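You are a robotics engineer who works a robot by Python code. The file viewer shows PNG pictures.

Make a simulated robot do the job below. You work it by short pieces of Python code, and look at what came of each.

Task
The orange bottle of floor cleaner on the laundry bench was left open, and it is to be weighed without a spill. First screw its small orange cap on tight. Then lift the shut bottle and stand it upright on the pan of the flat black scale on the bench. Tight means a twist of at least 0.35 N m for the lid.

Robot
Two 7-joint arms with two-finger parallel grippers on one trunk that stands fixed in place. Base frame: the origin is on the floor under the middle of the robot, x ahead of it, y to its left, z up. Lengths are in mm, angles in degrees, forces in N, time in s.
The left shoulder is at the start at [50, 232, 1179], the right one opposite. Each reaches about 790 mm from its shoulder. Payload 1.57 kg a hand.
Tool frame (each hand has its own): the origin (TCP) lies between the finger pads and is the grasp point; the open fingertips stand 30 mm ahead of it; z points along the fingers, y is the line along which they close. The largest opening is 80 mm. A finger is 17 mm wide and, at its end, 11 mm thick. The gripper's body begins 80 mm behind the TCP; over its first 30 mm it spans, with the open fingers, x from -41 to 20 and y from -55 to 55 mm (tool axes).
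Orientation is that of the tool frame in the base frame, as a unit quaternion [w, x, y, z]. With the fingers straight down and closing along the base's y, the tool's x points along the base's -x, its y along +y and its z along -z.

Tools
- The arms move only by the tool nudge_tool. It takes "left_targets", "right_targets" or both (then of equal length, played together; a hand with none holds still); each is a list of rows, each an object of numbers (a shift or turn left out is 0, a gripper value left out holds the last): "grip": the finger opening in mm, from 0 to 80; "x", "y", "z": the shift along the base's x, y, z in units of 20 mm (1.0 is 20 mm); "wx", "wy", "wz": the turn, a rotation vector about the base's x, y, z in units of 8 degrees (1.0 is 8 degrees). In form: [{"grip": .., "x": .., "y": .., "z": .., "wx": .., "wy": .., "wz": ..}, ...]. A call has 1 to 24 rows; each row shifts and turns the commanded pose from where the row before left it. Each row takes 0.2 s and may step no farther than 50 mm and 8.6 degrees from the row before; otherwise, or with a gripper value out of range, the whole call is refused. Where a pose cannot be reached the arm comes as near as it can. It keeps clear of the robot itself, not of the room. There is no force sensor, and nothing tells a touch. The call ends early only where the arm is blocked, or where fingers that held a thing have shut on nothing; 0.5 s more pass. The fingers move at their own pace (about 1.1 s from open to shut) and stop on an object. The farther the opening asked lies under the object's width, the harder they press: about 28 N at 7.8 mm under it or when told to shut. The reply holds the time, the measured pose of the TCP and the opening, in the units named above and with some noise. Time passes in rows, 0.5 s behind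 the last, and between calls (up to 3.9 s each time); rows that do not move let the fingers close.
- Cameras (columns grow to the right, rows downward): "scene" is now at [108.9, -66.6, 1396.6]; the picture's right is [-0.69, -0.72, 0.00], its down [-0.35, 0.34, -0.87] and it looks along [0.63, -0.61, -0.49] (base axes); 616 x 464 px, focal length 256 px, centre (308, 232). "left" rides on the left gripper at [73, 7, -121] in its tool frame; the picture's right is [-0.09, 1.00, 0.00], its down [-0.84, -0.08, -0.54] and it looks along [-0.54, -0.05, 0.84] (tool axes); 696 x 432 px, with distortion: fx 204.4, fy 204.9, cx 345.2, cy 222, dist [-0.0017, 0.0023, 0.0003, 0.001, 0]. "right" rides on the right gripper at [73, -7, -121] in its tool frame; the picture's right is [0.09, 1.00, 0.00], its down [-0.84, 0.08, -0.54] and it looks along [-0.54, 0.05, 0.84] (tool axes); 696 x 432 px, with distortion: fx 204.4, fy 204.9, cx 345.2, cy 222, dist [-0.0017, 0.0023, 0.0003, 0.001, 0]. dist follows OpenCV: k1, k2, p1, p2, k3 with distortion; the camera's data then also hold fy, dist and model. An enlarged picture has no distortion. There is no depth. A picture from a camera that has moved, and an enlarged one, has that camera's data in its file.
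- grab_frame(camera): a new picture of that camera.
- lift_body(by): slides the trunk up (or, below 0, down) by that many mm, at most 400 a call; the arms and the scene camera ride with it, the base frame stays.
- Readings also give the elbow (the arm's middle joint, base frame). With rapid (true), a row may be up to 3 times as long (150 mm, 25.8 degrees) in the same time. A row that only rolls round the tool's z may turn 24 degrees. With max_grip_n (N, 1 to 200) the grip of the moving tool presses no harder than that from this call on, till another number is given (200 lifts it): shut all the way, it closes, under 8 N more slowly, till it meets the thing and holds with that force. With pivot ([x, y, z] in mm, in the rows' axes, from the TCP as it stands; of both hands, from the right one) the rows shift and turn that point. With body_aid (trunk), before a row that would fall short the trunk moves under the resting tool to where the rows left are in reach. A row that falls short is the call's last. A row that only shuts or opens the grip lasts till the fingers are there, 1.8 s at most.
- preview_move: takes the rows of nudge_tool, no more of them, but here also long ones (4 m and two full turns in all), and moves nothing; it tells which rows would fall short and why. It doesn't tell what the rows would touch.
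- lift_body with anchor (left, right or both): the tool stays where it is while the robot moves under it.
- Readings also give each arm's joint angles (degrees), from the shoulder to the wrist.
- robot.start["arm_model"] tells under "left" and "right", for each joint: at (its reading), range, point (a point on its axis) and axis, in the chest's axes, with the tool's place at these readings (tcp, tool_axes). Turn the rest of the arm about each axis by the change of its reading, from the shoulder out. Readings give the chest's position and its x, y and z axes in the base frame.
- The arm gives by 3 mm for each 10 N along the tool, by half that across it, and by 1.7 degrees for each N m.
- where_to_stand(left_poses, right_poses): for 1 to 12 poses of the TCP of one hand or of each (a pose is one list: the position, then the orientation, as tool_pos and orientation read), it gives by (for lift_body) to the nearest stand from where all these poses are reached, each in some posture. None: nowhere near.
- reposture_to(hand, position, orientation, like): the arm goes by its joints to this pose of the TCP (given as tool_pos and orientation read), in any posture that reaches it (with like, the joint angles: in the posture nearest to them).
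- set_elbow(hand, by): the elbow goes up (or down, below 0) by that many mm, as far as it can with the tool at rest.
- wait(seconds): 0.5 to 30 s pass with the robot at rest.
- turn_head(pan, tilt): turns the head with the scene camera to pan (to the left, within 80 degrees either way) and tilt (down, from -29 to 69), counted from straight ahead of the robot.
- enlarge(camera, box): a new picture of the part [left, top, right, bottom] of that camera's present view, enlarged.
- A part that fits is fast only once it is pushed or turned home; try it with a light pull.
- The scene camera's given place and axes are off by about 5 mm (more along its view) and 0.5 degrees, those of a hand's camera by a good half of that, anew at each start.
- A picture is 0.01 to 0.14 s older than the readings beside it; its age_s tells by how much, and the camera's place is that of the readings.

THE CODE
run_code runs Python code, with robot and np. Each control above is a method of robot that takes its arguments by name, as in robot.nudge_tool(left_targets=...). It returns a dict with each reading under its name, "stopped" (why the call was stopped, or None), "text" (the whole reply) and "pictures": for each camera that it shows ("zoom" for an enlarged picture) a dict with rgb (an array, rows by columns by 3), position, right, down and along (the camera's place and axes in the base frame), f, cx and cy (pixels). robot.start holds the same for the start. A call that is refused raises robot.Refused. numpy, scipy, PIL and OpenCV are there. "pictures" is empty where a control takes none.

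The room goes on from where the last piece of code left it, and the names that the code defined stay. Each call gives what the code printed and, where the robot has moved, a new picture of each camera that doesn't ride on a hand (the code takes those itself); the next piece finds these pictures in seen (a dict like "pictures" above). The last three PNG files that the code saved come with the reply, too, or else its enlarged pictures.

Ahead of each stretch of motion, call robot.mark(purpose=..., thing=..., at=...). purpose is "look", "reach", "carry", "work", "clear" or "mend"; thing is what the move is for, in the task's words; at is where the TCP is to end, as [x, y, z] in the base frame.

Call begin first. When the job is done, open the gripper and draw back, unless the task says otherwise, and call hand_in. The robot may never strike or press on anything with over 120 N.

Request:
begin()

```text
The code runs in /workdir/runs/start0.
clock: 0.0
left_tool_pos: [283.6, -19.9, 1346.8]
left_orientation: [0.0, -0.001, 1.0, -0.001]
left_grip_width: 80.0
left_joint angles: [145.8, 2.1, -85.9, 64.6, -38.0, 114.6, -103.0]
left_elbow: [216.4, 222.3, 1423.6]
right_tool_pos: [230.9, -259.2, 1258.5]
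right_orientation: [0.0, 0.0, 1.0, 0.0]
right_grip_width: 79.7
right_joint angles: [9.1, 130.9, 38.2, 115.6, -30.3, 104.5, -134.4]
right_elbow: [32.7, -447.2, 1382.0]
trunk travel left (down, up): [-348.0, 95.0]
chest position: [0.8, -1.3, 1179.4]
chest axes: [[1.0, 0.0004, 0.0], [-0.0004, 1.0, 0.0], [0.0, 0.0, 1.0]]
head pan, tilt: [-44.0, 29.1]
at 0 s; pictures: scene
```

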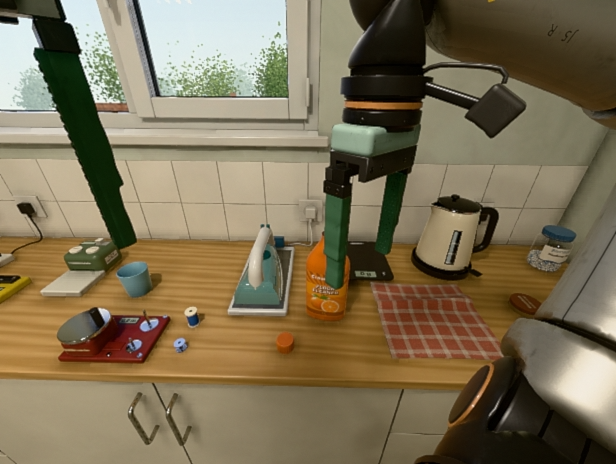

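```python
s=robot.start
print(s.keys())
print(s['text'])
print(s['arm_model'])
for k,v in s['pictures'].items():
    print(k,{a:b for a,b in v.items() if a!='rgb'})
from PIL import Image
r=robot.grab_frame(camera='right'); p=r['pictures']['right']; print({a:b for a,b in p.items() if a!='rgb'}); Image.fromarray(p['rgb']).save('r0.png'); R0=p
r=robot.grab_frame(camera='left'); p=r['pictures']['left']; print({a:b for a,b in p.items() if a!='rgb'}); Image.fromarray(p['rgb']).save('l0.png'); L0=p
r=robot.enlarge(camera='scene',box=[220,200,420,370]); p=r['pictures']['zoom']; print({a:b for a,b in p.items() if a!='rgb'}); Image.fromarray(p['rgb']).save('z0.png'); Z0=p
```

```text
dict_keys(['stopped', 'text', 'clock', 'left_tool_pos', 'left_orientation', 'left_grip_width', 'left_joint angles', 'left_elbow', 'right_tool_pos', 'right_orientation', 'right_grip_width', 'right_joint angles', 'right_elbow', 'trunk travel left (down, up)', 'chest position', 'chest axes', 'head pan, tilt', 'pictures', 'arm_model'])
clock: 0.0
left_tool_pos: [283.6, -19.9, 1346.8]
left_orientation: [0.0, -0.001, 1.0, -0.001]
left_grip_width: 80.0
left_joint angles: [145.8, 2.1, -85.9, 64.6, -38.0, 114.6, -103.0]
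left_elbow: [216.4, 222.3, 1423.6]
right_tool_pos: [230.9, -259.2, 1258.5]
right_orientation: [0.0, 0.0, 1.0, 0.0]
right_grip_width: 79.7
right_joint angles: [9.1, 130.9, 38.2, 115.6, -30.3, 104.5, -134.4]
right_elbow: [32.7, -447.2, 1382.0]
trunk travel left (down, up): [-348.0, 95.0]
chest position: [0.8, -1.3, 1179.4]
chest axes: [[1.0, 0.0004, 0.0], [-0.0004, 1.0, 0.0], [0.0, 0.0, 1.0]]
head pan, tilt: [-44.0, 29.1]
{'left': {'at': [145.78, 2.05, -85.87, 64.6, -37.97, 114.62, -103.0], 'range': [[-66.0, 170.0], [-23.0, 147.0], [-147.0, 147.0], [2.0, 144.0], [-164.0, 164.0], [-115.0, 115.0], [-172.0, 172.0]], 'point': [[50.0, 167.7, 0.0], [50.0, 232.1, 0.0], [99.6, 235.3, 73.0], [214.7, 222.7, 244.8], [243.9, 151.2, 297.2], [283.7, -20.3, 378.2], [283.8, -20.4, 323.2]], 'axis': [[0.0, -1.0, 0.0], [-0.8269, 0.0, 0.5623], [-0.562, -0.0358, -0.8264], [0.8262, -0.072, -0.5587], [-0.2054, 0.885, -0.4178], [0.9741, 0.2262, 0.0003], [-0.0006, 0.0012, 1.0]], 'slides': [False, False, False, False, False, False, False], 'tcp': [283.9, -20.6, 168.2], 'tool_axes': [[-1.0, -0.0012, -0.0006], [-0.0012, 1.0, -0.0012], [0.0006, -0.0012, -1.0]]}, 'right': {'at': [9.08, 130.86, 38.24, 115.57, -30.34, 104.46, -134.42], 'range': [[-66.0, 170.0], [-23.0, 147.0], [-147.0, 147.0], [2.0, 144.0], [-164.0, 164.0], [-115.0, 115.0], [-172.0, 172.0]], 'point': [[50.0, -167.7, 0.0], [50.0, -232.1, 0.0], [40.9, -298.9, 57.1], [33.6, -446.7, 202.0], [99.6, -393.8, 241.5], [230.9, -259.8, 289.9], [231.0, -259.8, 234.9]], 'axis': [[0.0, -1.0, 0.0], [-0.9875, 0.0, -0.1578], [-0.1032, -0.7563, 0.646], [-0.7049, 0.5138, 0.489], [0.6776, 0.6916, 0.25], [-0.7143, 0.6998, -0.0002], [0.0004, 0.0002, -1.0]], 'slides': [False, False, False, False, False, False, False], 'tcp': [231.0, -259.7, 79.9], 'tool_axes':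 [[-1.0, -0.0001, -0.0004], [-0.0001, 1.0, 0.0002], [0.0004, 0.0002, -1.0]]}}
scene {'position': array([ 108.9,  -66.6, 1396.6]), 'right': array([-0.6949, -0.7191,  0.    ]), 'down': array([-0.3492,  0.3375, -0.8741]), 'along': array([ 0.6286, -0.6075, -0.4857]), 'f': 255.8, 'cx': 308.0, 'cy': 232.0, 'age_s': 0.037}
right {'position': array([ 159. , -268.2, 1381.9]), 'right': array([-9.330e-02,  9.956e-01,  6.000e-04]), 'down': array([0.8366, 0.0782, 0.5421]), 'along': array([ 0.5397,  0.051 , -0.8403]), 'f': 204.4, 'cx': 345.2, 'cy': 222.0, 'fy': 204.9, 'dist': array([-0.0017,  0.0023,  0.0003,  0.001 ,  0.    ]), 'model': 'radial', 'age_s': 0.03}
left {'position': array([ 209.2,  -13.9, 1468.3]), 'right': array([ 8.97e-02,  9.96e-01, -9.00e-04]), 'down': array([ 0.8364, -0.0748,  0.543 ]), 'along': array([ 0.5406, -0.0495, -0.8398]), 'f': 204.4, 'cx': 345.2, 'cy': 222.0, 'fy': 204.9, 'dist': array([-0.0017,  0.0023,  0.0003,  0.001 ,  0.    ]), 'model': 'radial', 'age_s': 0.044}
{'position': array([ 159. , -268.2, 1381.9]), 'right': array([-9.330e-02,  9.956e-01,  6.000e-04]), 'down': array([0.8366, 0.0782, 0.5421]), 'along': array([ 0.5397,  0.051 , -0.8403]), 'f': 204.4, 'cx': 345.2, 'cy': 222.0, 'fy': 204.9, 'dist': array([-0.0017,  0.0023,  0.0003,  0.001 ,  0.    ]), 'model': 'radial', 'age_s': 0.03}
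{'position': array([ 209.2,  -13.9, 1468.3]), 'right': array([ 8.97e-02,  9.96e-01, -9.00e-04]), 'down': array([ 0.8364, -0.0748,  0.543 ]), 'along': array([ 0.5406, -0.0495, -0.8398]), 'f': 204.4, 'cx': 345.2, 'cy': 222.0, 'fy': 204.9, 'dist': array([-0.0017,  0.0023,  0.0003,  0.001 ,  0.    ]), 'model': 'radial', 'age_s': 0.044}
{'position': array([ 108.9,  -66.6, 1396.6]), 'right': array([-0.6949, -0.7191,  0.    ]), 'down': array([-0.3492,  0.3375, -0.8741]), 'along': array([ 0.6286, -0.6075, -0.4857]), 'f': 698.3, 'cx': 275.2, 'cy': 87.3, 'age_s': 0.037}
at 0 s; pictures: r0.png, l0.png, z0.png
```

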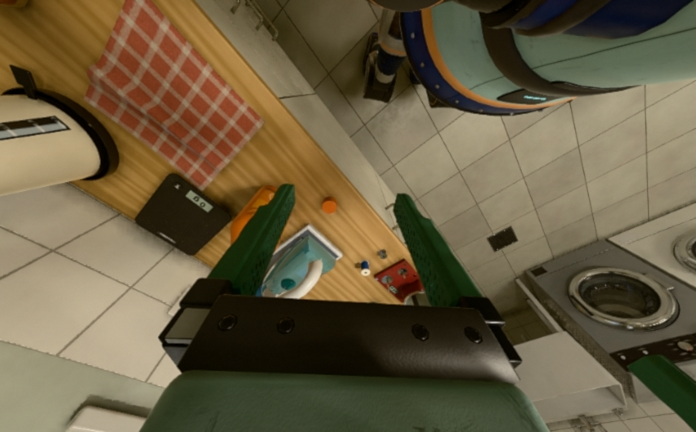

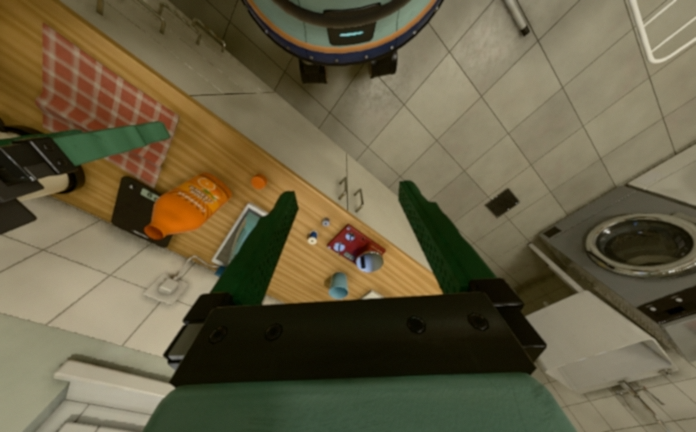

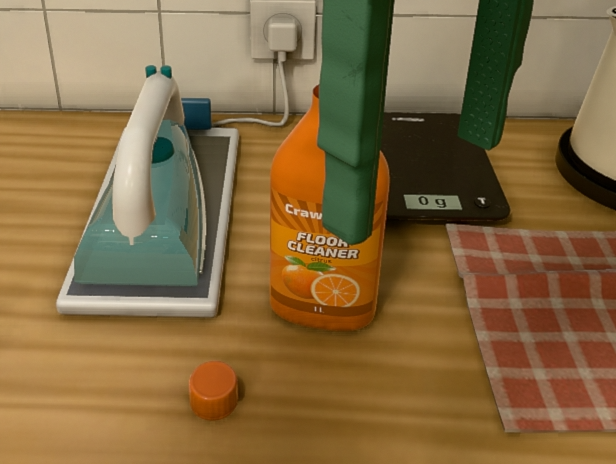

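```python
def zoom(cam,box,name):
    r=robot.enlarge(camera=cam,box=box); p=r['pictures']['zoom']; Image.fromarray(p['rgb']).save(name); print(name,p['rgb'].shape,{a:b for a,b in p.items() if a!='rgb'}); return p
ZL=zoom('left',[100,150,280,262],'zl.png')
ZR=zoom('right',[120,150,360,299],'zr.png')
ZS=zoom('scene',[255,295,358,372],'zs.png')
```

```text
zl.png (434, 696, 3) {'position': array([ 209.2,  -13.9, 1468.3]), 'right': array([ 8.97e-02,  9.96e-01, -9.00e-04]), 'down': array([ 0.8364, -0.0748,  0.543 ]), 'along': array([ 0.5406, -0.0495, -0.8398]), 'f': 789.2, 'cx': 947.9, 'cy': 278.9, 'age_s': 0.044}
zr.png (434, 696, 3) {'position': array([ 159. , -268.2, 1381.9]), 'right': array([-9.330e-02,  9.956e-01,  6.000e-04]), 'down': array([0.8366, 0.0782, 0.5421]), 'along': array([ 0.5397,  0.051 , -0.8403]), 'f': 591.8, 'cx': 653.1, 'cy': 209.9, 'age_s': 0.03}
zs.png (464, 616, 3) {'position': array([ 108.9,  -66.6, 1396.6]), 'right': array([-0.6949, -0.7191,  0.    ]), 'down': array([-0.3492,  0.3375, -0.8741]), 'along': array([ 0.6286, -0.6075, -0.4857]), 'f': 1530.0, 'cx': 317.0, 'cy': -375.0, 'age_s': 0.037}
at 0 s; pictures: zl.png, zr.png, zs.png
```

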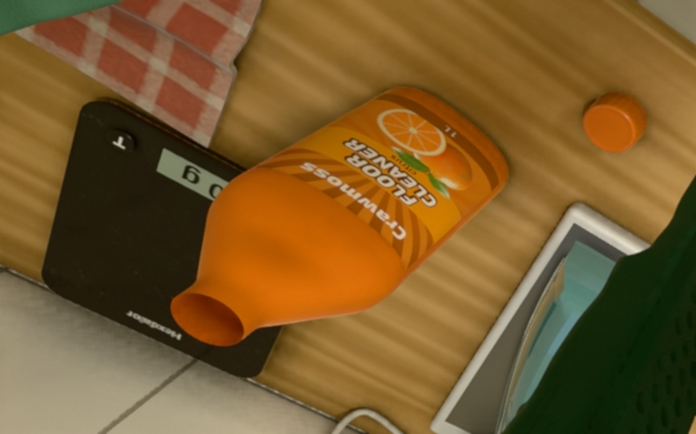

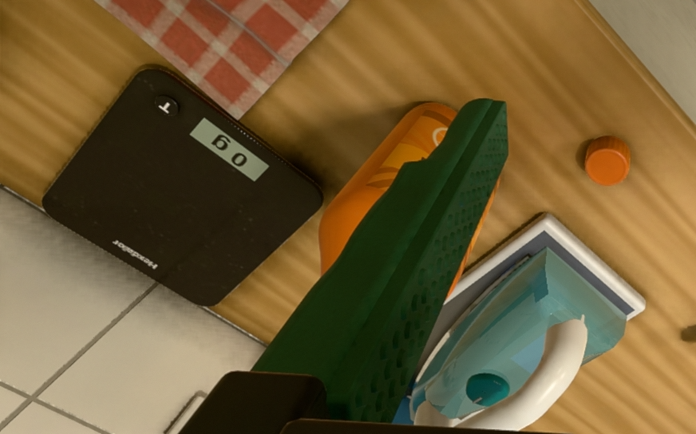

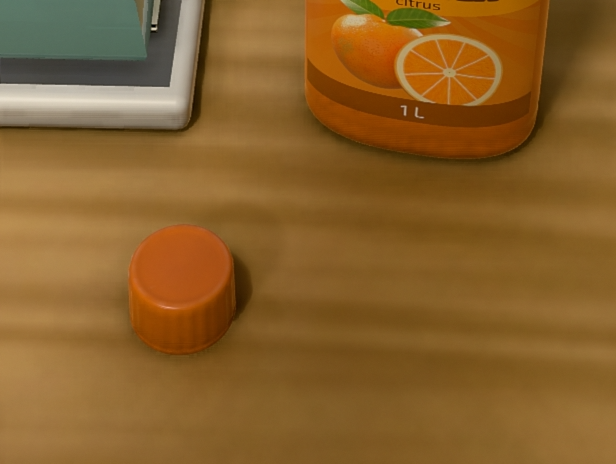

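```python
import cv2
def ray(p,u,v):
    x=(u-p['cx'])/p['f']; y=(v-p['cy'])/p.get('fy',p['f'])
    if 'dist' in p and p.get('dist') is not None:
        K=np.array([[p['f'],0,p['cx']],[0,p['fy'],p['cy']],[0,0,1]])
        x,y=cv2.undistortPoints(np.array([[[u,v]]],float),K,np.array(p['dist']))[0,0]
    d=x*np.array(p['right'])+y*np.array(p['down'])+np.array(p['along'])
    return np.array(p['position'],float),d/np.linalg.norm(d)
def tri(*obs):
    A=np.zeros((3,3));b=np.zeros(3);rs=[]
    for p,u,v in obs:
        o,d=ray(p,u,v);M=np.eye(3)-np.outer(d,d);A+=M;b+=M@o;rs.append((o,M))
    X=np.linalg.solve(A,b)
    return X.round(1),[round(float(np.linalg.norm(M@(X-o))),1) for o,M in rs]
def onz(p,u,v,z):
    o,d=ray(p,u,v);return (o+d*(z-o[2])/d[2]).round(1)
def proj(p,X):
    X=np.array(X,float)-p['position']
    z=X@p['along'];return np.stack([p['cx']+p['f']*(X@p['right'])/z,p['cy']+p.get('fy',p['f'])*(X@p['down'])/z],-1)
print('cap top',tri((ZS,181,264),(ZL,609,128),(ZR,606,166)))
print('T',tri((Z0,483,201),(ZL,121,143),(ZR,165,107)))
print('1L',tri((ZS,412,112),(ZL,447,129)))
print('orange centre',tri((ZS,449,73),(ZL,412,133)))
print('scale text',tri((Z0,408,119),(ZL,153,324),(ZR,135,254)))
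print('display corner',tri((Z0,462,209),(ZL,165,149),(ZR,204,118)))
print('cloth corner',tri((Z0,446,225),(ZL,208,146),(ZR,238,119)))
print('tray corner',tri((Z0,215,308),(ZL,577,205),(ZR,547,214)))
ZL2=zoom('left',[130,200,200,250],'zl2.png')
ZS2=zoom('scene',[290,215,393,292],'zs2.png')
ZL3=zoom('left',[180,160,280,222],'zl3.png')
```

```text
cap top (array([ 408.5, -285.1,  926.1]), [3.8, 4.9, 1.6])
T (array([ 391.7, -659.2,  912.5]), [1.5, 2.1, 3.5])
1L (array([ 391.3, -389.6,  940.8]), [1.7, 1.7])
orange centre (array([ 388.1, -407.1,  951.8]), [1.4, 1.4])
scale text (array([ 553.2, -740.1,  914.2]), [2.6, 2.0, 4.3])
display corner (array([ 399.3, -629.3,  913. ]), [0.9, 2.3, 3.2])
cloth corner (array([ 405.5, -611.7,  897.2]), [0.9, 2.5, 3.3])
tray corner (array([ 473.2, -338.9,  913.3]), [5.3, 5.8, 0.7])
zl2.png (434, 696, 3) {'position': array([ 209.2,  -13.9, 1468.3]), 'right': array([ 8.97e-02,  9.96e-01, -9.00e-04]), 'down': array([ 0.8364, -0.0748,  0.543 ]), 'along': array([ 0.5406, -0.0495, -0.8398]), 'f': 1775.0, 'cx': 1916.1, 'cy': 191.1, 'age_s': 0.044}
zs2.png (464, 616, 3) {'position': array([ 108.9,  -66.6, 1396.6]), 'right': array([-0.6949, -0.7191,  0.    ]), 'down': array([-0.3492,  0.3375, -0.8741]), 'along': array([ 0.6286, -0.6075, -0.4857]), 'f': 1530.0, 'cx': 107.7, 'cy': 103.4, 'age_s': 0.037}
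zl3.png (434, 696, 3) {'position': array([ 209.2,  -13.9, 1468.3]), 'right': array([ 8.97e-02,  9.96e-01, -9.00e-04]), 'down': array([ 0.8364, -0.0748,  0.543 ]), 'along': array([ 0.5406, -0.0495, -0.8398]), 'f': 1416.8, 'cx': 1148.2, 'cy': 431.9, 'age_s': 0.044}
at 0 s; pictures: zl2.png, zs2.png, zl3.png
```

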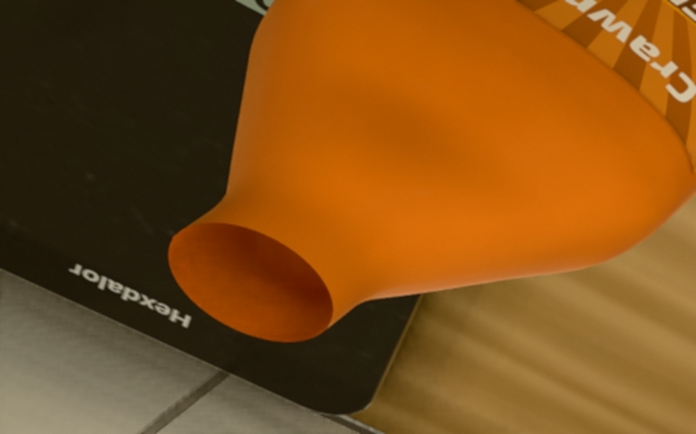

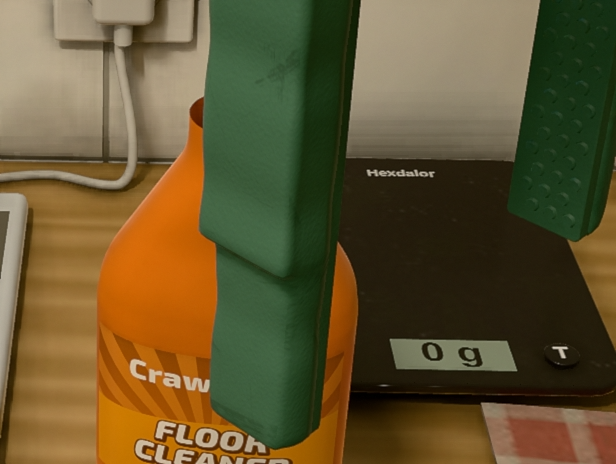

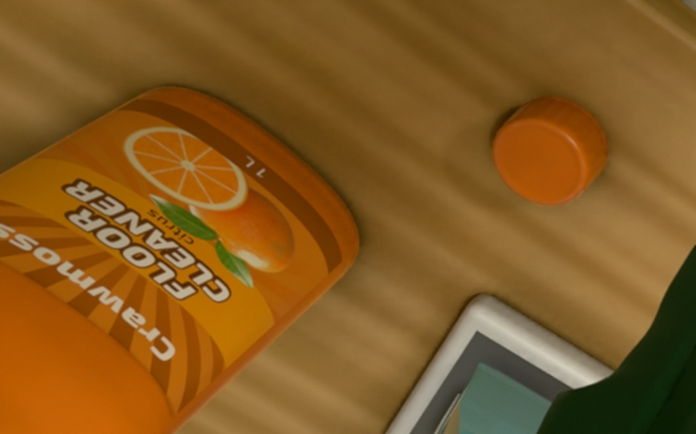

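```python
for z in (897,903):
    print('z',z)
    print('bottle base scene',[onz(ZS,u,v,z) for u,v in [(308,108),(330,133),(400,152),(470,158),(510,152),(533,130)]])
    print('bottle base left',[onz(ZL3,u,v,z) for u,v in [(160,87),(200,92),(270,130),(340,195),(359,235)]])
    print('cap bottom front',onz(ZS,181,354,z))
print('scale corners R',[onz(ZR,u,v,913) for u,v in [(148,58),(332,192),(208,313),(36,204)]])
print('scale corners L',[onz(ZL,u,v,913) for u,v in [(84,90),(36,285),(258,385)]])
print('neck',tri((ZL2,251,282),(ZS2,240,113)))
for z in (1110,1120,1130,1140,1150): print(z,onz(ZL2,251,282,z),onz(ZS2,189,113,z), np.linalg.norm(onz(ZL2,251,282,z)-onz(ZS2,189,113,z)), np.linalg.norm(onz(ZL2,173,240,z)-onz(ZL2,329,324,z)))
S0=robot.start['pictures']['scene']
print('bench edge',[onz(S0,u,v,900) for u,v in [(0,372),(200,377),(440,383)]])
print('wall',[onz(S0,u,v,900) for u,v in [(0,238),(200,240),(400,243)]])
print('kettle',onz(S0,441,265,900))
```

```text
z 897
bottle base scene [array([ 451.6, -392.4,  897. ]), array([ 435.2, -389.5,  897. ]), array([ 407.7, -403.3,  897. ]), array([ 385.5, -421.8,  897. ]), array([ 376. , -436.1,  897. ]), array([ 376.9, -452.2,  897. ])]
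bottle base left [array([ 370.6, -440.9,  897. ]), array([ 374.1, -425.3,  897. ]), array([ 392.7, -403.3,  897. ]), array([ 423.9, -385.6,  897. ]), array([ 443. , -384.8,  897. ])]
cap bottom front [ 399.1 -278.6  897. ]
z 903
bottle base scene [array([ 447.5, -388.5,  903. ]), array([ 431.3, -385.7,  903. ]), array([ 404.2, -399.3,  903. ]), array([ 382.2, -417.5,  903. ]), array([ 372.8, -431.7,  903. ]), array([ 373.6, -447.6,  903. ])]
bottle base left [array([ 368.9, -436.4,  903. ]), array([ 372.4, -421. ,  903. ]), array([ 390.8, -399.2,  903. ]), array([ 421.7, -381.7,  903. ]), array([ 440.6, -380.9,  903. ])]
cap bottom front [ 395.6 -276.   903. ]
scale corners R [array([ 352.6, -660. ,  913. ]), array([ 468.1, -537.1,  913. ]), array([ 633.7, -698.1,  913. ]), array([ 507.3, -815.6,  913. ])]
scale corners L [array([ 348. , -656.9,  913. ]), array([ 504.2, -813. ,  913. ]), array([ 625.8, -688.2,  913. ])]
neck (array([ 420.3, -432.6, 1125.9]), [1.2, 1.2])
1110 [ 429.7 -450.2 1110. ] [ 452.9 -442.1 1110. ] 24.573359558676525 36.413870983459006
1120 [ 423.6 -438.  1120. ] [ 440.9 -429.  1120. ] 19.50102561405421 35.42781393199415
1130 [ 417.4 -425.8 1130. ] [ 428.9 -415.9 1130. ] 15.174320413119023 34.352583600072926
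1140 [ 411.3 -413.6 1140. ] [ 416.9 -402.8 1140. ] 12.165525060596433 33.36645021574816
1150 [ 405.1 -401.5 1150. ] [ 404.9 -389.7 1150. ] 11.801694793545556 32.36788531863027
bench edge [array([765.2, 161.6, 900. ]), array([ 475.4, -123.6,  900. ]), array([ 140.6, -453. ,  900. ])]
wall [array([1538.4,  194.6,  900. ]), array([ 990.8, -350.5,  900. ]), array([ 454. , -874.8,  900. ])]
kettle [ 293.3 -844.8  900. ]
at 0 s; pictures: none, as the robot has not moved
```

```python
from scipy.spatial.transform import Rotation as Rot
from scipy.optimize import least_squares
AM=robot.start['arm_model']
def fk(h,q,chest=(0.8,-1.3,1179.4),full=False):
    m=AM[h]; R=np.eye(3); t=np.zeros(3); pts=[]
    for i in range(7):
        p=np.array(m['point'][i]); a=np.array(m['axis'][i]); a=a/np.linalg.norm(a)
        pts.append(R@p+t+chest)
        Ri=Rot.from_rotvec(a*np.radians(q[i]-m['at'][i])).as_matrix()
        t=t+R@(p-Ri@p); R=R@Ri
    P=R@np.array(m['tcp'])+t+chest; T=R@np.array(m['tool_axes']).T
    return (P,T,pts) if full else (P,T)
for e in (2,10,20,30,45):
    q=list(AM['left']['at']); q[3]=e
    P,T,pts=fk('left',q,full=True); print(e,np.linalg.norm(pts[5]-pts[1]))
def quat(T):
    x,y,z,w=Rot.from_matrix(T).as_quat(); return [round(float(a),5) for a in (w,x,y,z)]
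def mat(q): return Rot.from_quat([q[1],q[2],q[3],q[0]]).as_matrix()
def frame(head,pitch,roll=0):
    # tool z at heading head, pitched down by pitch; roll 0: as the start pose when pitch=90, head=0 (camera toward robot/below)
    T0=np.array([[-1,0,0],[0,1,0],[0,0,-1.]])
    return Rot.from_euler('z',head,degrees=True).as_matrix()@Rot.from_euler('y',-(90-pitch),degrees=True).as_matrix()@T0@Rot.from_euler('z',roll,degrees=True).as_matrix()
print(frame(0,0).round(2))
for nm,L,Rr in [('L hold cam up',[[415,-420,1085]+quat(frame(-58,5,180))],None),('L hold cam down',[[415,-420,1085]+quat(frame(-58,5,0))],None),
   ('R cap',None,[[408,-285,935]+quat(frame(0,90))]),('R neck',None,[[421,-432,1160]+quat(frame(0,90))]),('R scale',None,[[489,-676,1160]+quat(frame(-45,90))]),('R scale tilt',None,[[489,-676,1140]+quat(frame(-45,60))])]:
    kw={}
    if L: kw['left_poses']=L
    if Rr: kw['right_poses']=Rr
    print(nm,robot.where_to_stand(**kw)['text'])
for h in ('left','right'):
    P,T,pts=fk(h,[0]*7,full=True); print(h,P.round(),T.round(2),np.round(pts))
```

```text
2 580.0932701815708
10 580.7672434693535
20 577.6328123608107
30 570.10345937289
45 550.7034612993867
[[-0.  0.  1.]
 [ 0.  1.  0.]
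 [-1.  0. -0.]]
L hold cam up by: None
L hold cam down by: None
R cap by: 0.0
R neck by: 0.0
R scale by: None
R scale tilt by: 0.0
left [ 51. 231. 390.] [[-1.  0. -0.]
 [ 0.  1.  0.]
 [ 0.  0. -1.]] [[  51.  166. 1179.]
 [  51.  231. 1179.]
 [  51.  231. 1091.]
 [  71.  231.  885.]
 [  51.  231.  794.]
 [  51.  231.  600.]
 [  51.  231.  545.]]
right [  51. -233.  390.] [[-1. -0. -0.]
 [-0.  1. -0.]
 [ 0. -0. -1.]] [[  51. -169. 1179.]
 [  51. -233. 1179.]
 [  51. -233. 1091.]
 [  71. -233.  885.]
 [  51. -233.  794.]
 [  51. -233.  600.]
 [  51. -233.  545.]]
at 0 s; pictures: scene
```

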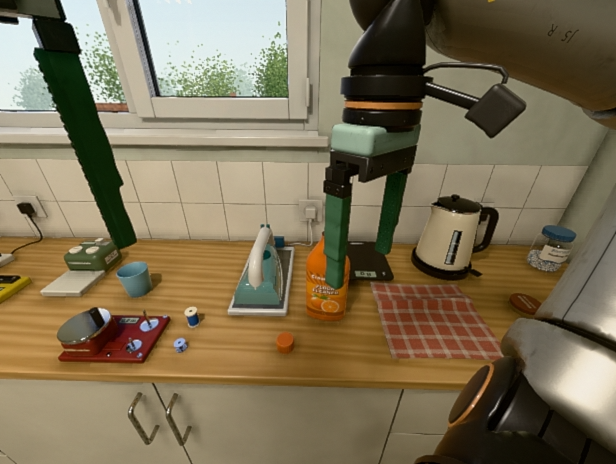

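```python
import time
t0=time.time()
def wts(L=None,R=None):
    kw={}
    if L: kw['left_poses']=[[float(a) for a in p]+quat(T) for p,T in L]
    if R: kw['right_poses']=[[float(a) for a in p]+quat(T) for p,T in R]
    return robot.where_to_stand(**kw)['by']
print('left at the cap')
for pitch in (90,70,55,40,25):
    print(pitch,[(hd,wts(L=[([408,-285,925],frame(hd,pitch,180))])) for hd in (-55,-75,-95)],time.time()-t0)
print('left top-down z1150')
for x in (300,380,450):
    print(x,[(y,wts(L=[([x,y,1150],frame(0,90))])) for y in (-50,-100,-150,-200)],time.time()-t0)
```

```text
left at the cap
90 [(-55, None), (-75, None), (-95, None)] 0.39555978775024414
70 [(-55, None), (-75, None), (-95, None)] 0.7942676544189453
55 [(-55, -100.0), (-75, -100.0), (-95, -100.0)] 1.1795971393585205
40 [(-55, -100.0), (-75, -100.0), (-95, -100.0)] 1.5678091049194336
25 [(-55, 0.0), (-75, -100.0), (-95, -100.0)] 1.9725635051727295
left top-down z1150
300 [(-50, 0.0), (-100, 0.0), (-150, 0.0), (-200, None)] 2.4589896202087402
380 [(-50, 0.0), (-100, 0.0), (-150, 0.0), (-200, None)] 2.9828081130981445
450 [(-50, 0.0), (-100, 0.0), (-150, None), (-200, None)] 3.5202198028564453
at 0 s; pictures: scene
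```

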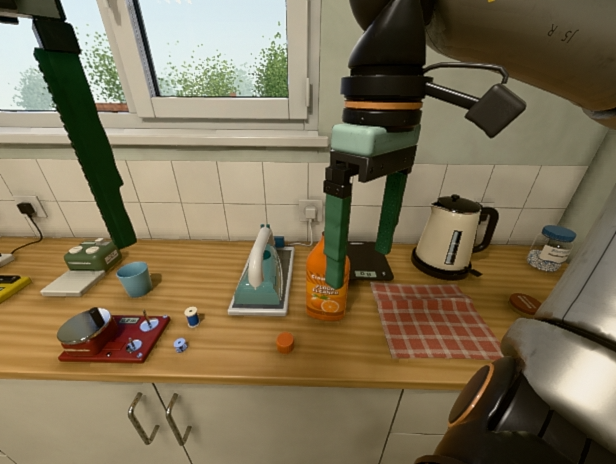

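```python
for (x,y) in [(418,-420),(412,-405),(405,-390),(400,-370),(390,-350),(380,-330),(380,-300),(400,-270)]:
    for z in (1020,1085):
        ok=[]
        for hd in (-60,-75,-90,-110,-130):
            for pitch in (5,):
                b=wts(L=[([x,y,z],frame(hd,pitch,180))])
                if b is not None: ok.append((hd,b))
        print((x,y,z),ok)
```

```text
(418, -420, 1020) []
(418, -420, 1085) []
(412, -405, 1020) []
(412, -405, 1085) []
(405, -390, 1020) []
(405, -390, 1085) [(-75, -100.0)]
(400, -370, 1020) [(-60, -100.0), (-75, -100.0), (-90, -100.0)]
(400, -370, 1085) [(-60, -100.0), (-75, -100.0), (-90, -100.0)]
(390, -350, 1020) [(-60, -100.0), (-75, -100.0), (-90, -100.0)]
(390, -350, 1085) [(-60, -100.0), (-75, -100.0), (-90, -100.0)]
(380, -330, 1020) [(-60, 0.0), (-75, -100.0), (-90, -100.0), (-110, -100.0)]
(380, -330, 1085) [(-60, 0.0), (-75, 0.0), (-90, -100.0), (-110, 0.0)]
(380, -300, 1020) [(-60, 0.0), (-75, 0.0), (-90, -100.0), (-110, -100.0)]
(380, -300, 1085) [(-60, 0.0), (-75, 0.0), (-90, 0.0), (-110, -100.0)]
(400, -270, 1020) [(-60, 0.0), (-75, 0.0), (-90, -100.0), (-110, -100.0)]
(400, -270, 1085) [(-60, 0.0), (-75, 0.0), (-90, 0.0), (-110, -100.0)]
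at 0 s; pictures: scene
```

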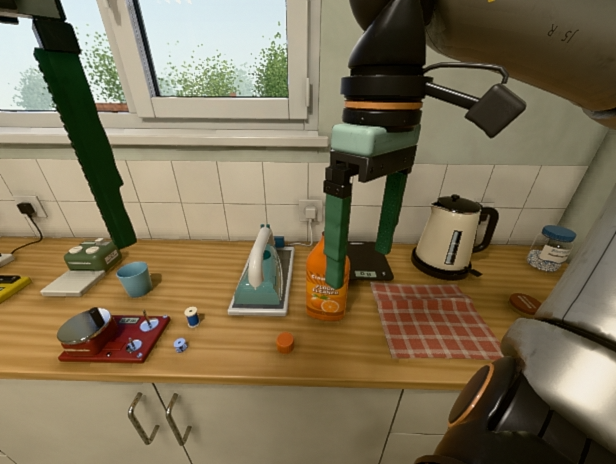

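```python
F0=zoom('right',[265,160,425,260],'f0.png')
r=robot.grab_frame(camera='right'); print(r['text'])
def pose(r,h): return np.array(r[h+'_tool_pos'],float),mat(r[h+'_orientation'])
P,T=pose(robot.start,'right')
for y in (-39.85,39.85):
    for x in (-8.5,0,8.5): print(x,y,proj(F0,P+T@np.array([x,y,30])).round(1))
print('cam in tool',T.T@(F0['position']-P))
r=robot.preview_move(right_targets=[dict(x=(408-231)/20,y=(-285+259)/20,z=(1010-1258)/20),dict(z=-76/20),dict(z=240/20),dict(x=13/20,y=-147/20),dict(z=-25/20),dict(wz=-160/8),dict(wz=-160/8)])
print(r['text'], r.keys())
```

```text
f0.png (434, 696, 3) {'position': array([ 159. , -268.2, 1381.9]), 'right': array([-9.330e-02,  9.956e-01,  6.000e-04]), 'down': array([0.8366, 0.0782, 0.5421]), 'along': array([ 0.5397,  0.051 , -0.8403]), 'f': 888.9, 'cx': 349.3, 'cy': 269.1, 'age_s': 0.03}
taken
-8.5 -39.85 [149.8 173.8]
0 -39.85 [148.6 133.1]
8.5 -39.85 [147.2  90.1]
-8.5 39.85 [558.  207.7]
0 39.85 [567.8 168.9]
8.5 39.85 [578.1 127.9]
cam in tool [  71.9   -9.  -123.4]
every row is in reach dict_keys(['stopped', 'text', 'every row is in reach', 'pictures'])
at 0 s; pictures: scene, f0.png
```

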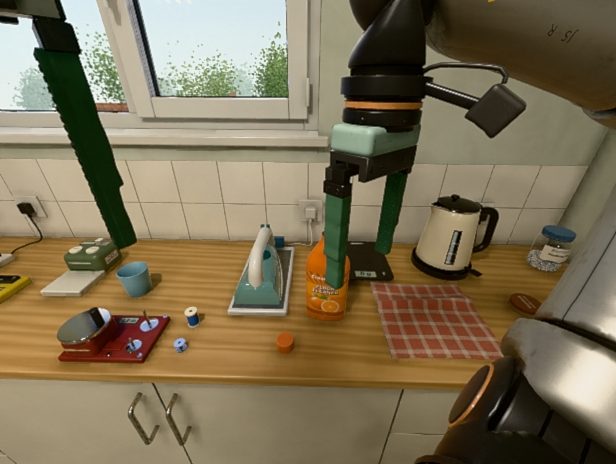

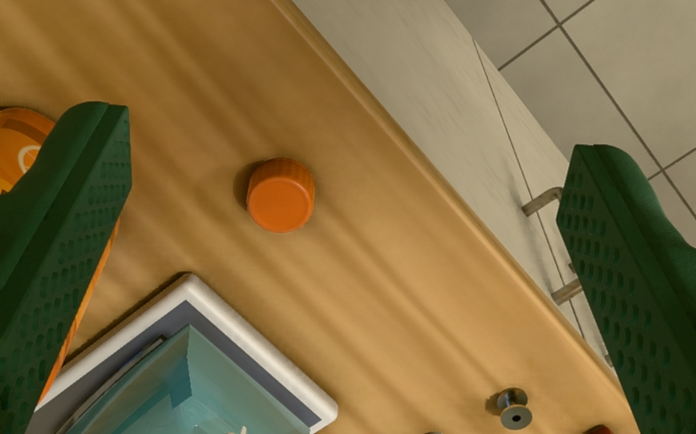

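```python
from scipy.spatial.transform import Slerp
from scipy.interpolate import PchipInterpolator
CMD={h:[*pose(robot.start,h),80.0] for h in ('left','right')}
def plan(h,way,n=None,grip=None,vmax=42,wmax=7.5,gspan=(0,1),start=None):
    # smooth path through waypoints [(pos,rot)], eased at both ends
    P0,T0,g0=start or CMD[h]
    Ps=np.array([P0]+[np.array(w[0],float) for w in way]); Ts=[T0]+[w[1] for w in way]
    for i in range(1,len(Ts)):
        if Ts[i] is None: Ts[i]=Ts[i-1]
    RR=Rot.from_matrix(np.array(Ts))
    seg=[max(np.linalg.norm(Ps[i+1]-Ps[i])/vmax,np.degrees((RR[i+1]*RR[i].inv()).magnitude())/wmax,1e-3) for i in range(len(Ps)-1)]
    s=np.r_[0,np.cumsum(seg)]; fP=PchipInterpolator(s,Ps); fR=Slerp(s,RR)
    m=n or max(2,int(np.ceil(s[-1]))+2)
    while True:
        w=np.array([min(1,(i+1)/3,(m-i)/3) for i in range(m)]); ss=np.clip(np.r_[0,np.cumsum(w)]/w.sum()*s[-1],0,s[-1])
        pp=fP(ss); rr=fR(ss); dp=np.diff(pp,axis=0); dr=np.degrees((rr[1:]*rr[:-1].inv()).as_rotvec())
        if np.linalg.norm(dp,axis=1).max()<49 and np.linalg.norm(dr,axis=1).max()<8.5: break
        assert n is None,'too few rows'
        m+=1
    rows=[]
    for i in range(m):
        row=dict(zip(('x','y','z','wx','wy','wz'),[float(a) for a in np.r_[dp[i]/20,dr[i]/8]]))
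        if grip is not None and (i+1)/m>gspan[0]: row['grip']=float(grip)
        rows.append(row)
    return rows
LOG=[]
def apply(h,rows):
    for row in rows:
        CMD[h][0]=CMD[h][0]+20*np.array([row.get(k,0) for k in 'xyz'])
        CMD[h][1]=Rot.from_rotvec(np.radians(8*np.array([row.get(k,0) for k in ('wx','wy','wz')]))).as_matrix()@CMD[h][1]
        if 'grip' in row: CMD[h][2]=row['grip']
def report(r,hs=('right',)):
    for h in hs:
        P,T=pose(r,h)
        print(h,'t',r['clock'],'stopped',r['stopped'],'pos',P,'err',(P-CMD[h][0]).round(1),'roterr',np.degrees(Rot.from_matrix(T@CMD[h][1].T).as_rotvec()).round(2),'grip',r[h+'_grip_width'],'q',r[h+'_joint angles'],'elbow',r[h+'_elbow'],'chest',r['chest position'])
def go(left=None,right=None,**kw):
    a={}
    if left: a['left_targets']=left
    if right: a['right_targets']=right
    r=robot.nudge_tool(**a,**kw); LOG.append(r)
    if left: apply('left',left)
    if right: apply('right',right)
    report(r,[h for h,x in (('left',left),('right',right)) if x])
    if r['stopped']: print(r['text'])
    return r
def grab(cam,name):
    p=robot.grab_frame(camera=cam)['pictures'][cam]; Image.fromarray(p['rgb']).save(name); return p
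robot.mark(purpose='reach',thing='small orange cap',at=[408,-285,934])
r=go(right=plan('right',[([375,-280,1110],frame(0,90)),([408,-285,1000],frame(0,90))],grip=62))
print(r['text'])
R1=grab('right','r1.png')
```

```text
right t 2.5 stopped None pos [ 407.8 -285.3 1001.7] err [-0.2 -0.3  1.7] roterr [0. 0. 0.] grip 62.0 q [-39.7, 133.7, 29.7, 110.4, -63.4, 63.5, -140.2] elbow [195.3, -440.3, 1330.5] chest [0.7, -1.3, 1179.1]
clock: 2.5
left_tool_pos: [283.4, -19.9, 1346.9]
left_orientation: [0.001, -0.001, 1.0, -0.001]
left_grip_width: 80.0
left_joint angles: [145.8, 2.0, -85.9, 64.5, -38.0, 114.7, -103.0]
left_elbow: [216.4, 222.3, 1423.6]
right_tool_pos: [407.8, -285.3, 1001.7]
right_orientation: [0.0, 0.0, 1.0, 0.0]
right_grip_width: 62.0
right_joint angles: [-39.7, 133.7, 29.7, 110.4, -63.4, 63.5, -140.2]
right_elbow: [195.3, -440.3, 1330.5]
right joints allow a turn about the tool's z of: [320.0, -30.0]
trunk travel left (down, up): [-348.0, 95.0]
chest position: [0.7, -1.3, 1179.1]
chest axes: [[1.0, 0.0, 0.0001], [0.0, 1.0, 0.0], [-0.0001, 0.0, 1.0]]
head pan, tilt: [-44.0, 29.1]
at 2 s; pictures: scene, r1.png
```

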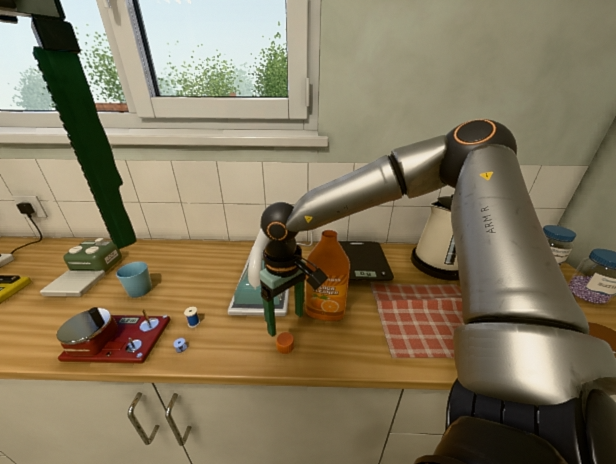

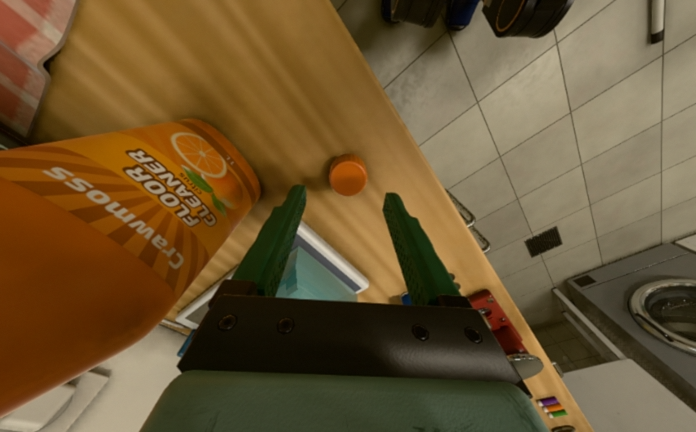

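```python
r1=LOG[-1]
F1=zoom('right',[285,145,415,226],'f1.png')
S1=zoom('scene',[235,282,338,359],'s1.png')
S1b=zoom('scene',[262,222,398,324],'s1b.png')
P,T=pose(r1,'right'); print('cam in tool',T.T@(F1['position']-P))
for y in (-31,31):
    for x in (-8.5,8.5): print(x,y,proj(F1,P+T@np.array([x,y,30])).round(1),proj(S1,P+T@np.array([x,y,30])).round(1))
```

```text
f1.png (434, 696, 3) {'position': array([ 336.1, -294.4, 1122.4]), 'right': array([-9.140e-02,  9.958e-01, -2.000e-04]), 'down': array([0.8378, 0.077 , 0.5406]), 'along': array([ 0.5384,  0.0494, -0.8413]), 'f': 1094.2, 'cx': 322.6, 'cy': 412.2, 'age_s': 0.021}
s1.png (464, 616, 3) {'position': array([ 108.8,  -66.6, 1396.3]), 'right': array([-6.952e-01, -7.188e-01, -1.000e-04]), 'down': array([-0.349 ,  0.3376, -0.8742]), 'along': array([ 0.6284, -0.6077, -0.4856]), 'f': 1530.0, 'cx': 436.6, 'cy': -297.3, 'age_s': 0.028}
s1b.png (464, 616, 3) {'position': array([ 108.8,  -66.6, 1396.3]), 'right': array([-6.952e-01, -7.188e-01, -1.000e-04]), 'down': array([-0.349 ,  0.3376, -0.8742]), 'along': array([ 0.6284, -0.6077, -0.4856]), 'f': 1158.8, 'cx': 208.4, 'cy': 46.3, 'age_s': 0.028}
cam in tool [  71.7   -9.1 -120.7]
-8.5 -31 [134.  308.8] [341.5 201.2]
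8.5 -31 [133.8 205.3] [373.1 227.8]
-8.5 31 [530.3 341. ] [201.8 300.1]
8.5 31 [552.4 241.3] [232.7 330.9]
at 2 s; pictures: f1.png, s1.png, s1b.png
```

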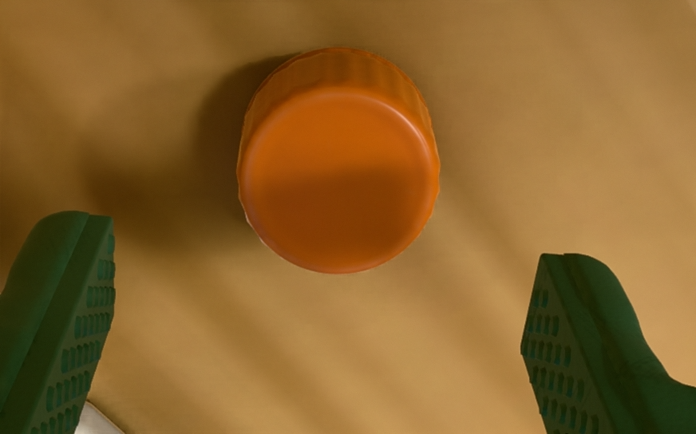

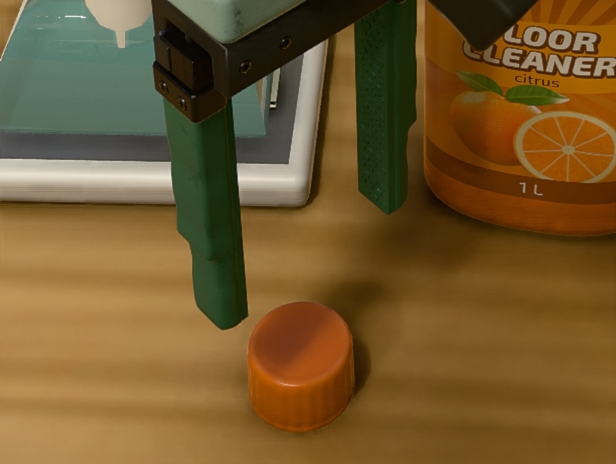

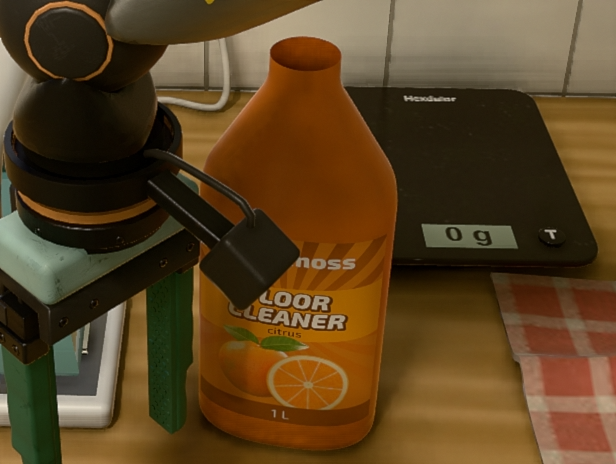

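```python
F1b=zoom('right',[120,110,280,210],'f1b.png')
FL=zoom('left',[265,160,425,260],'fl.png')
SN=zoom('scene',[290,215,370,275],'sn.png')
print(np.array([robot.grab_frame(camera='right')['pictures']['right']['position'] for i in range(6)]))
```

```text
f1b.png (434, 696, 3) {'position': array([ 336.1, -294.4, 1122.4]), 'right': array([-9.140e-02,  9.958e-01, -2.000e-04]), 'down': array([0.8378, 0.077 , 0.5406]), 'along': array([ 0.5384,  0.0494, -0.8413]), 'f': 886.7, 'cx': 979.0, 'cy': 485.9, 'age_s': 0.021}
fl.png (434, 696, 3) {'position': array([ 209. ,  -13.9, 1468.3]), 'right': array([ 8.97e-02,  9.96e-01, -9.00e-04]), 'down': array([ 0.8363, -0.0748,  0.5432]), 'along': array([ 0.5409, -0.0496, -0.8396]), 'f': 888.9, 'cx': 349.3, 'cy': 269.1, 'age_s': 0.035}
sn.png (464, 616, 3) {'position': array([ 108.8,  -66.6, 1396.3]), 'right': array([-6.952e-01, -7.188e-01, -1.000e-04]), 'down': array([-0.349 ,  0.3376, -0.8742]), 'along': array([ 0.6284, -0.6077, -0.4856]), 'f': 1969.9, 'cx': 138.6, 'cy': 131.9, 'age_s': 0.028}
[[ 336.1 -294.4 1122.4]
 [ 336.1 -294.4 1122.4]
 [ 336.1 -294.4 1122.4]
 [ 336.1 -294.4 1122.4]
 [ 336.1 -294.4 1122.4]
 [ 336.1 -294.4 1122.4]]
at 2 s; pictures: f1b.png, fl.png, sn.png
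```

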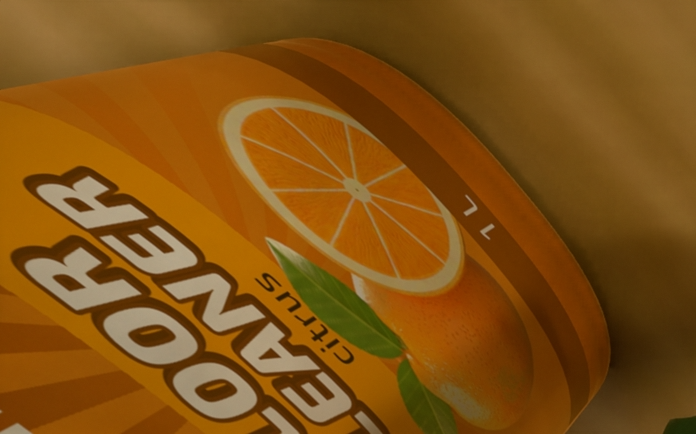

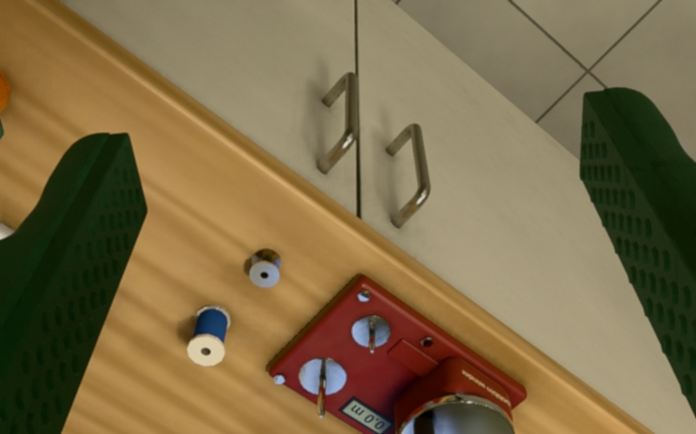

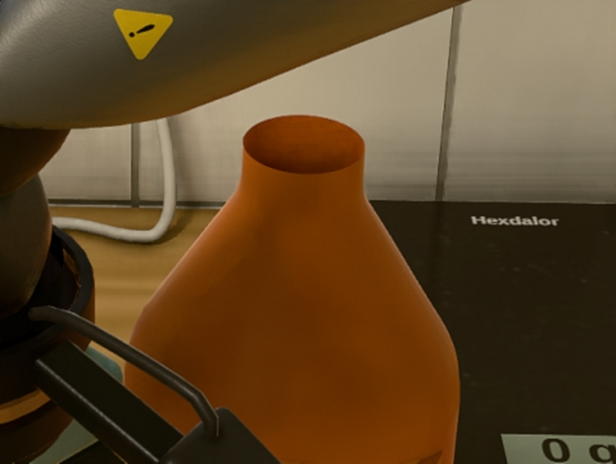

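```python
def camR(p):
    M=np.array([p['right'],p['down'],p['along']]).T; U,_,V=np.linalg.svd(M); return U@V
def corr(p,d):
    M=camR(p); q=dict(p); q['position']=np.array(p['position'])+M@d[:3]
    M2=M@Rot.from_rotvec(np.radians(d[3:6])).as_matrix(); q['right'],q['down'],q['along']=M2.T; return q
for p in (Z0,ZS,ZS2,S1,S1b,SN,S0): p['cam']='s'
for p in (ZL,ZL2,ZL3,FL,L0): p['cam']='l'
for p in (ZR,F0,F1,F1b,R0,R1): p['cam']='r'
FE={'cap':[(F1,338.5,181),(F0,280.5,202),(S1,300,344),(ZL3,540,157)],
'orange':[(S1,569,149),(ZL3,186,164),(F1b,357,189)],
'1L':[(S1,530,188),(ZL3,254,167),(F1b,478,217)],
'leaf':[(S1,505,97),(ZL3,218,239),(F1b,404,353)],
'T':[(ZS2,560,353),(ZL,121,143),(ZR,165,107)],
'txt':[(SN,514,221),(ZL2,130,296),(ZR,135,254)],
'd1':[(ZS2,517,371),(ZL,165,149),(ZR,204,118)],
'd2':[(ZS2,394,368),(ZR,269,165)],
'cloth':[(ZS2,481,403),(ZL,208,146),(ZR,238,119)],
'neck':[(SN,303.5,144.5),(ZL2,251,282)]}
Td=frame(0,90)
PR0=np.array([230.9,-259.2,1259.3]);PR1=np.array([407.9,-285.3,1000.8]);PL0,TL0=pose(robot.start,'left')
# (picture,u,v,P,T,grip,sx,sy)
TIPS=[(F0,129,107,PR0,Td,80,1,-1),(F0,131,188,PR0,Td,80,-1,-1),(F0,575,145,PR0,Td,80,1,1),(F0,556,222,PR0,Td,80,-1,1),
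(F1,112,217,PR1,Td,62,1,-1),(F1,114,315,PR1,Td,62,-1,-1),(F1,541,254,PR1,Td,62,1,1),(F1,521,351,PR1,Td,62,-1,1),
(S1,358,190,PR1,Td,62,-1,-1),(S1,388,214,PR1,Td,62,1,-1),(S1,247,318,PR1,Td,62,1,1),
(ZS2,507,209,PR0,Td,80,-1,-1),(ZS2,580,241,PR0,Td,80,1,-1),(ZS2,320,428,PR0,Td,80,1,1),
(FL,128,133,PL0,TL0,80,1,-1),(FL,147,210,PL0,TL0,80,-1,-1),(FL,584,93,PL0,TL0,80,1,1),(FL,580,175,PL0,TL0,80,-1,1)]
def BA():
    names=list(FE); X0=np.array([tri(*FE[n])[0] for n in names])
    def unpack(x): return {'s':x[0:6],'l':x[6:12],'r':x[12:18]},x[18:21],x[21:].reshape(-1,3)
    def res(x):
        D,g,X=unpack(x); o=[]
        for n,Xi in zip(names,X):
            for p,u,v in FE[n]:
                q=corr(p,D[p['cam']]); z=(Xi-q['position'])@q['along']; sg=np.hypot(1.5,0.4*p['f']/z); o+=list((proj(q,Xi)-(u,v))/sg)
        for p,u,v,P,T,w,sx,sy in TIPS:
            q=corr(p,D[p['cam']]); Xi=P+T@np.array([sx*(8.5+g[0]),sy*(w/2+g[1]),30+g[2]]); z=(Xi-q['position'])@q['along']; sg=np.hypot(1.5,0.4*p['f']/z); o+=list((proj(q,Xi)-(u,v))/sg)
        o+=list(D['s']/[4,4,6,.4,.4,.4])+list(D['l']/[2.2,2.2,3.5,.25,.25,.25])+list(D['r']/[2.2,2.2,3.5,.25,.25,.25])+list(g/[1,1,1])
        return np.array(o)
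    s=least_squares(res,np.r_[np.zeros(21),X0.ravel()]); D,g,X=unpack(s.x)
    sd=np.sqrt(np.diag(np.linalg.inv(s.jac.T@s.jac)))[21:].reshape(-1,3)
    print('rms',np.sqrt((s.fun**2).mean()).round(2),'max',abs(s.fun).max().round(2),abs(s.fun).argmax(),{k:v.round(2) for k,v in D.items()},g.round(2))
    for n,Xi,e in zip(names,X,sd): print(n,Xi.round(1),e.round(1))
    return D,g,dict(zip(names,X))
D,G,XX=BA()
C=lambda p:corr(p,D[p['cam']])
zc=XX['cap'][2]
print('cap dia',np.linalg.norm(onz(C(F1),237,175,zc-2)-onz(C(F1),440,180,zc-2)))
for z in (895,898,901,904):
    print(z,np.linalg.norm(onz(C(S1),298,432,z)[:2]-XX['cap'][:2]).round(1),np.linalg.norm(onz(C(F1),337,47,z)[:2]-XX['cap'][:2]).round(1))
zn=XX['neck'][2]
print('neck dia',np.linalg.norm(onz(C(SN),243,143,zn)-onz(C(SN),364,146,zn)))
```

```text
rms 0.54 max 2.17 96 {'s': array([ -6.52,   1.34, -13.05,   0.14,   0.09,  -0.46]), 'l': array([-0.42,  1.82,  3.95, -0.  , -0.09,  0.05]), 'r': array([ 1.83, -1.87,  0.41,  0.07,  0.11,  0.02])} [-0.27  0.97 -0.21]
cap [ 408.9 -282.3  922.5] [0.8 0.5 1.7]
orange [ 387.3 -403.3  952.9] [1.4 2.3 3.4]
1L [ 398.8 -394.7  929. ] [1.4 2.  3.3]
leaf [ 410.8 -390.4  972.3] [2.  2.6 3.7]
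T [ 391.5 -656.3  913. ] [2.4 5.4 5. ]
txt [ 554.  -739.   913.7] [4.  6.8 5.5]
d1 [ 399.1 -627.7  912.3] [2.4 4.9 4.8]
d2 [ 442.1 -583.8  912.9] [3.7 5.4 5.8]
cloth [ 404.9 -608.2  898.9] [2.4 4.7 4.8]
neck [ 417.8 -422.  1132.2] [2.2 3.  2.7]
cap dia 38.88045781623464
895 15.5 17.8
898 17.6 18.5
901 19.7 19.3
904 21.9 20.0
neck dia 33.80443757851915
at 2 s; pictures: none, as the robot has not moved
```

```python
robot.mark(purpose='reach',thing='small orange cap',at=[408.9,-282.1,933.5])
r=go(right=plan('right',[([408.9,-282.1,933.2],Td)],n=5)+[dict(grip=0)])
r2=r
F2=zoom('right',[285,145,415,226],'f2.png'); F2['cam']='r'
S2=zoom('scene',[245,305,325,365],'s2.png'); S2['cam']='s'
```

```text
right t 4.7 stopped None pos [ 409.2 -282.3  933.4] err [ 0.3 -0.2  0.2] roterr [0. 0. 0.] grip 38.4 q [-49.3, 136.2, 27.7, 110.1, -69.3, 53.5, -136.5] elbow [228.7, -430.9, 1306.2] chest [0.8, -1.3, 1179.1]
f2.png (434, 696, 3) {'position': array([ 337. , -289.6, 1056.6]), 'right': array([-9.090e-02,  9.959e-01, -8.000e-04]), 'down': array([0.8371, 0.0768, 0.5417]), 'along': array([ 0.5395,  0.0485, -0.8405]), 'f': 1094.2, 'cx': 322.6, 'cy': 412.2, 'age_s': 0.03}
s2.png (464, 616, 3) {'position': array([ 108.9,  -66.6, 1396.3]), 'right': array([-6.952e-01, -7.188e-01,  1.000e-04]), 'down': array([-0.3492,  0.3376, -0.8741]), 'along': array([ 0.6283, -0.6077, -0.4857]), 'f': 1969.9, 'cx': 485.1, 'cy': -561.1, 'age_s': 0.037}
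at 5 s; pictures: scene, f2.png, s2.png
```

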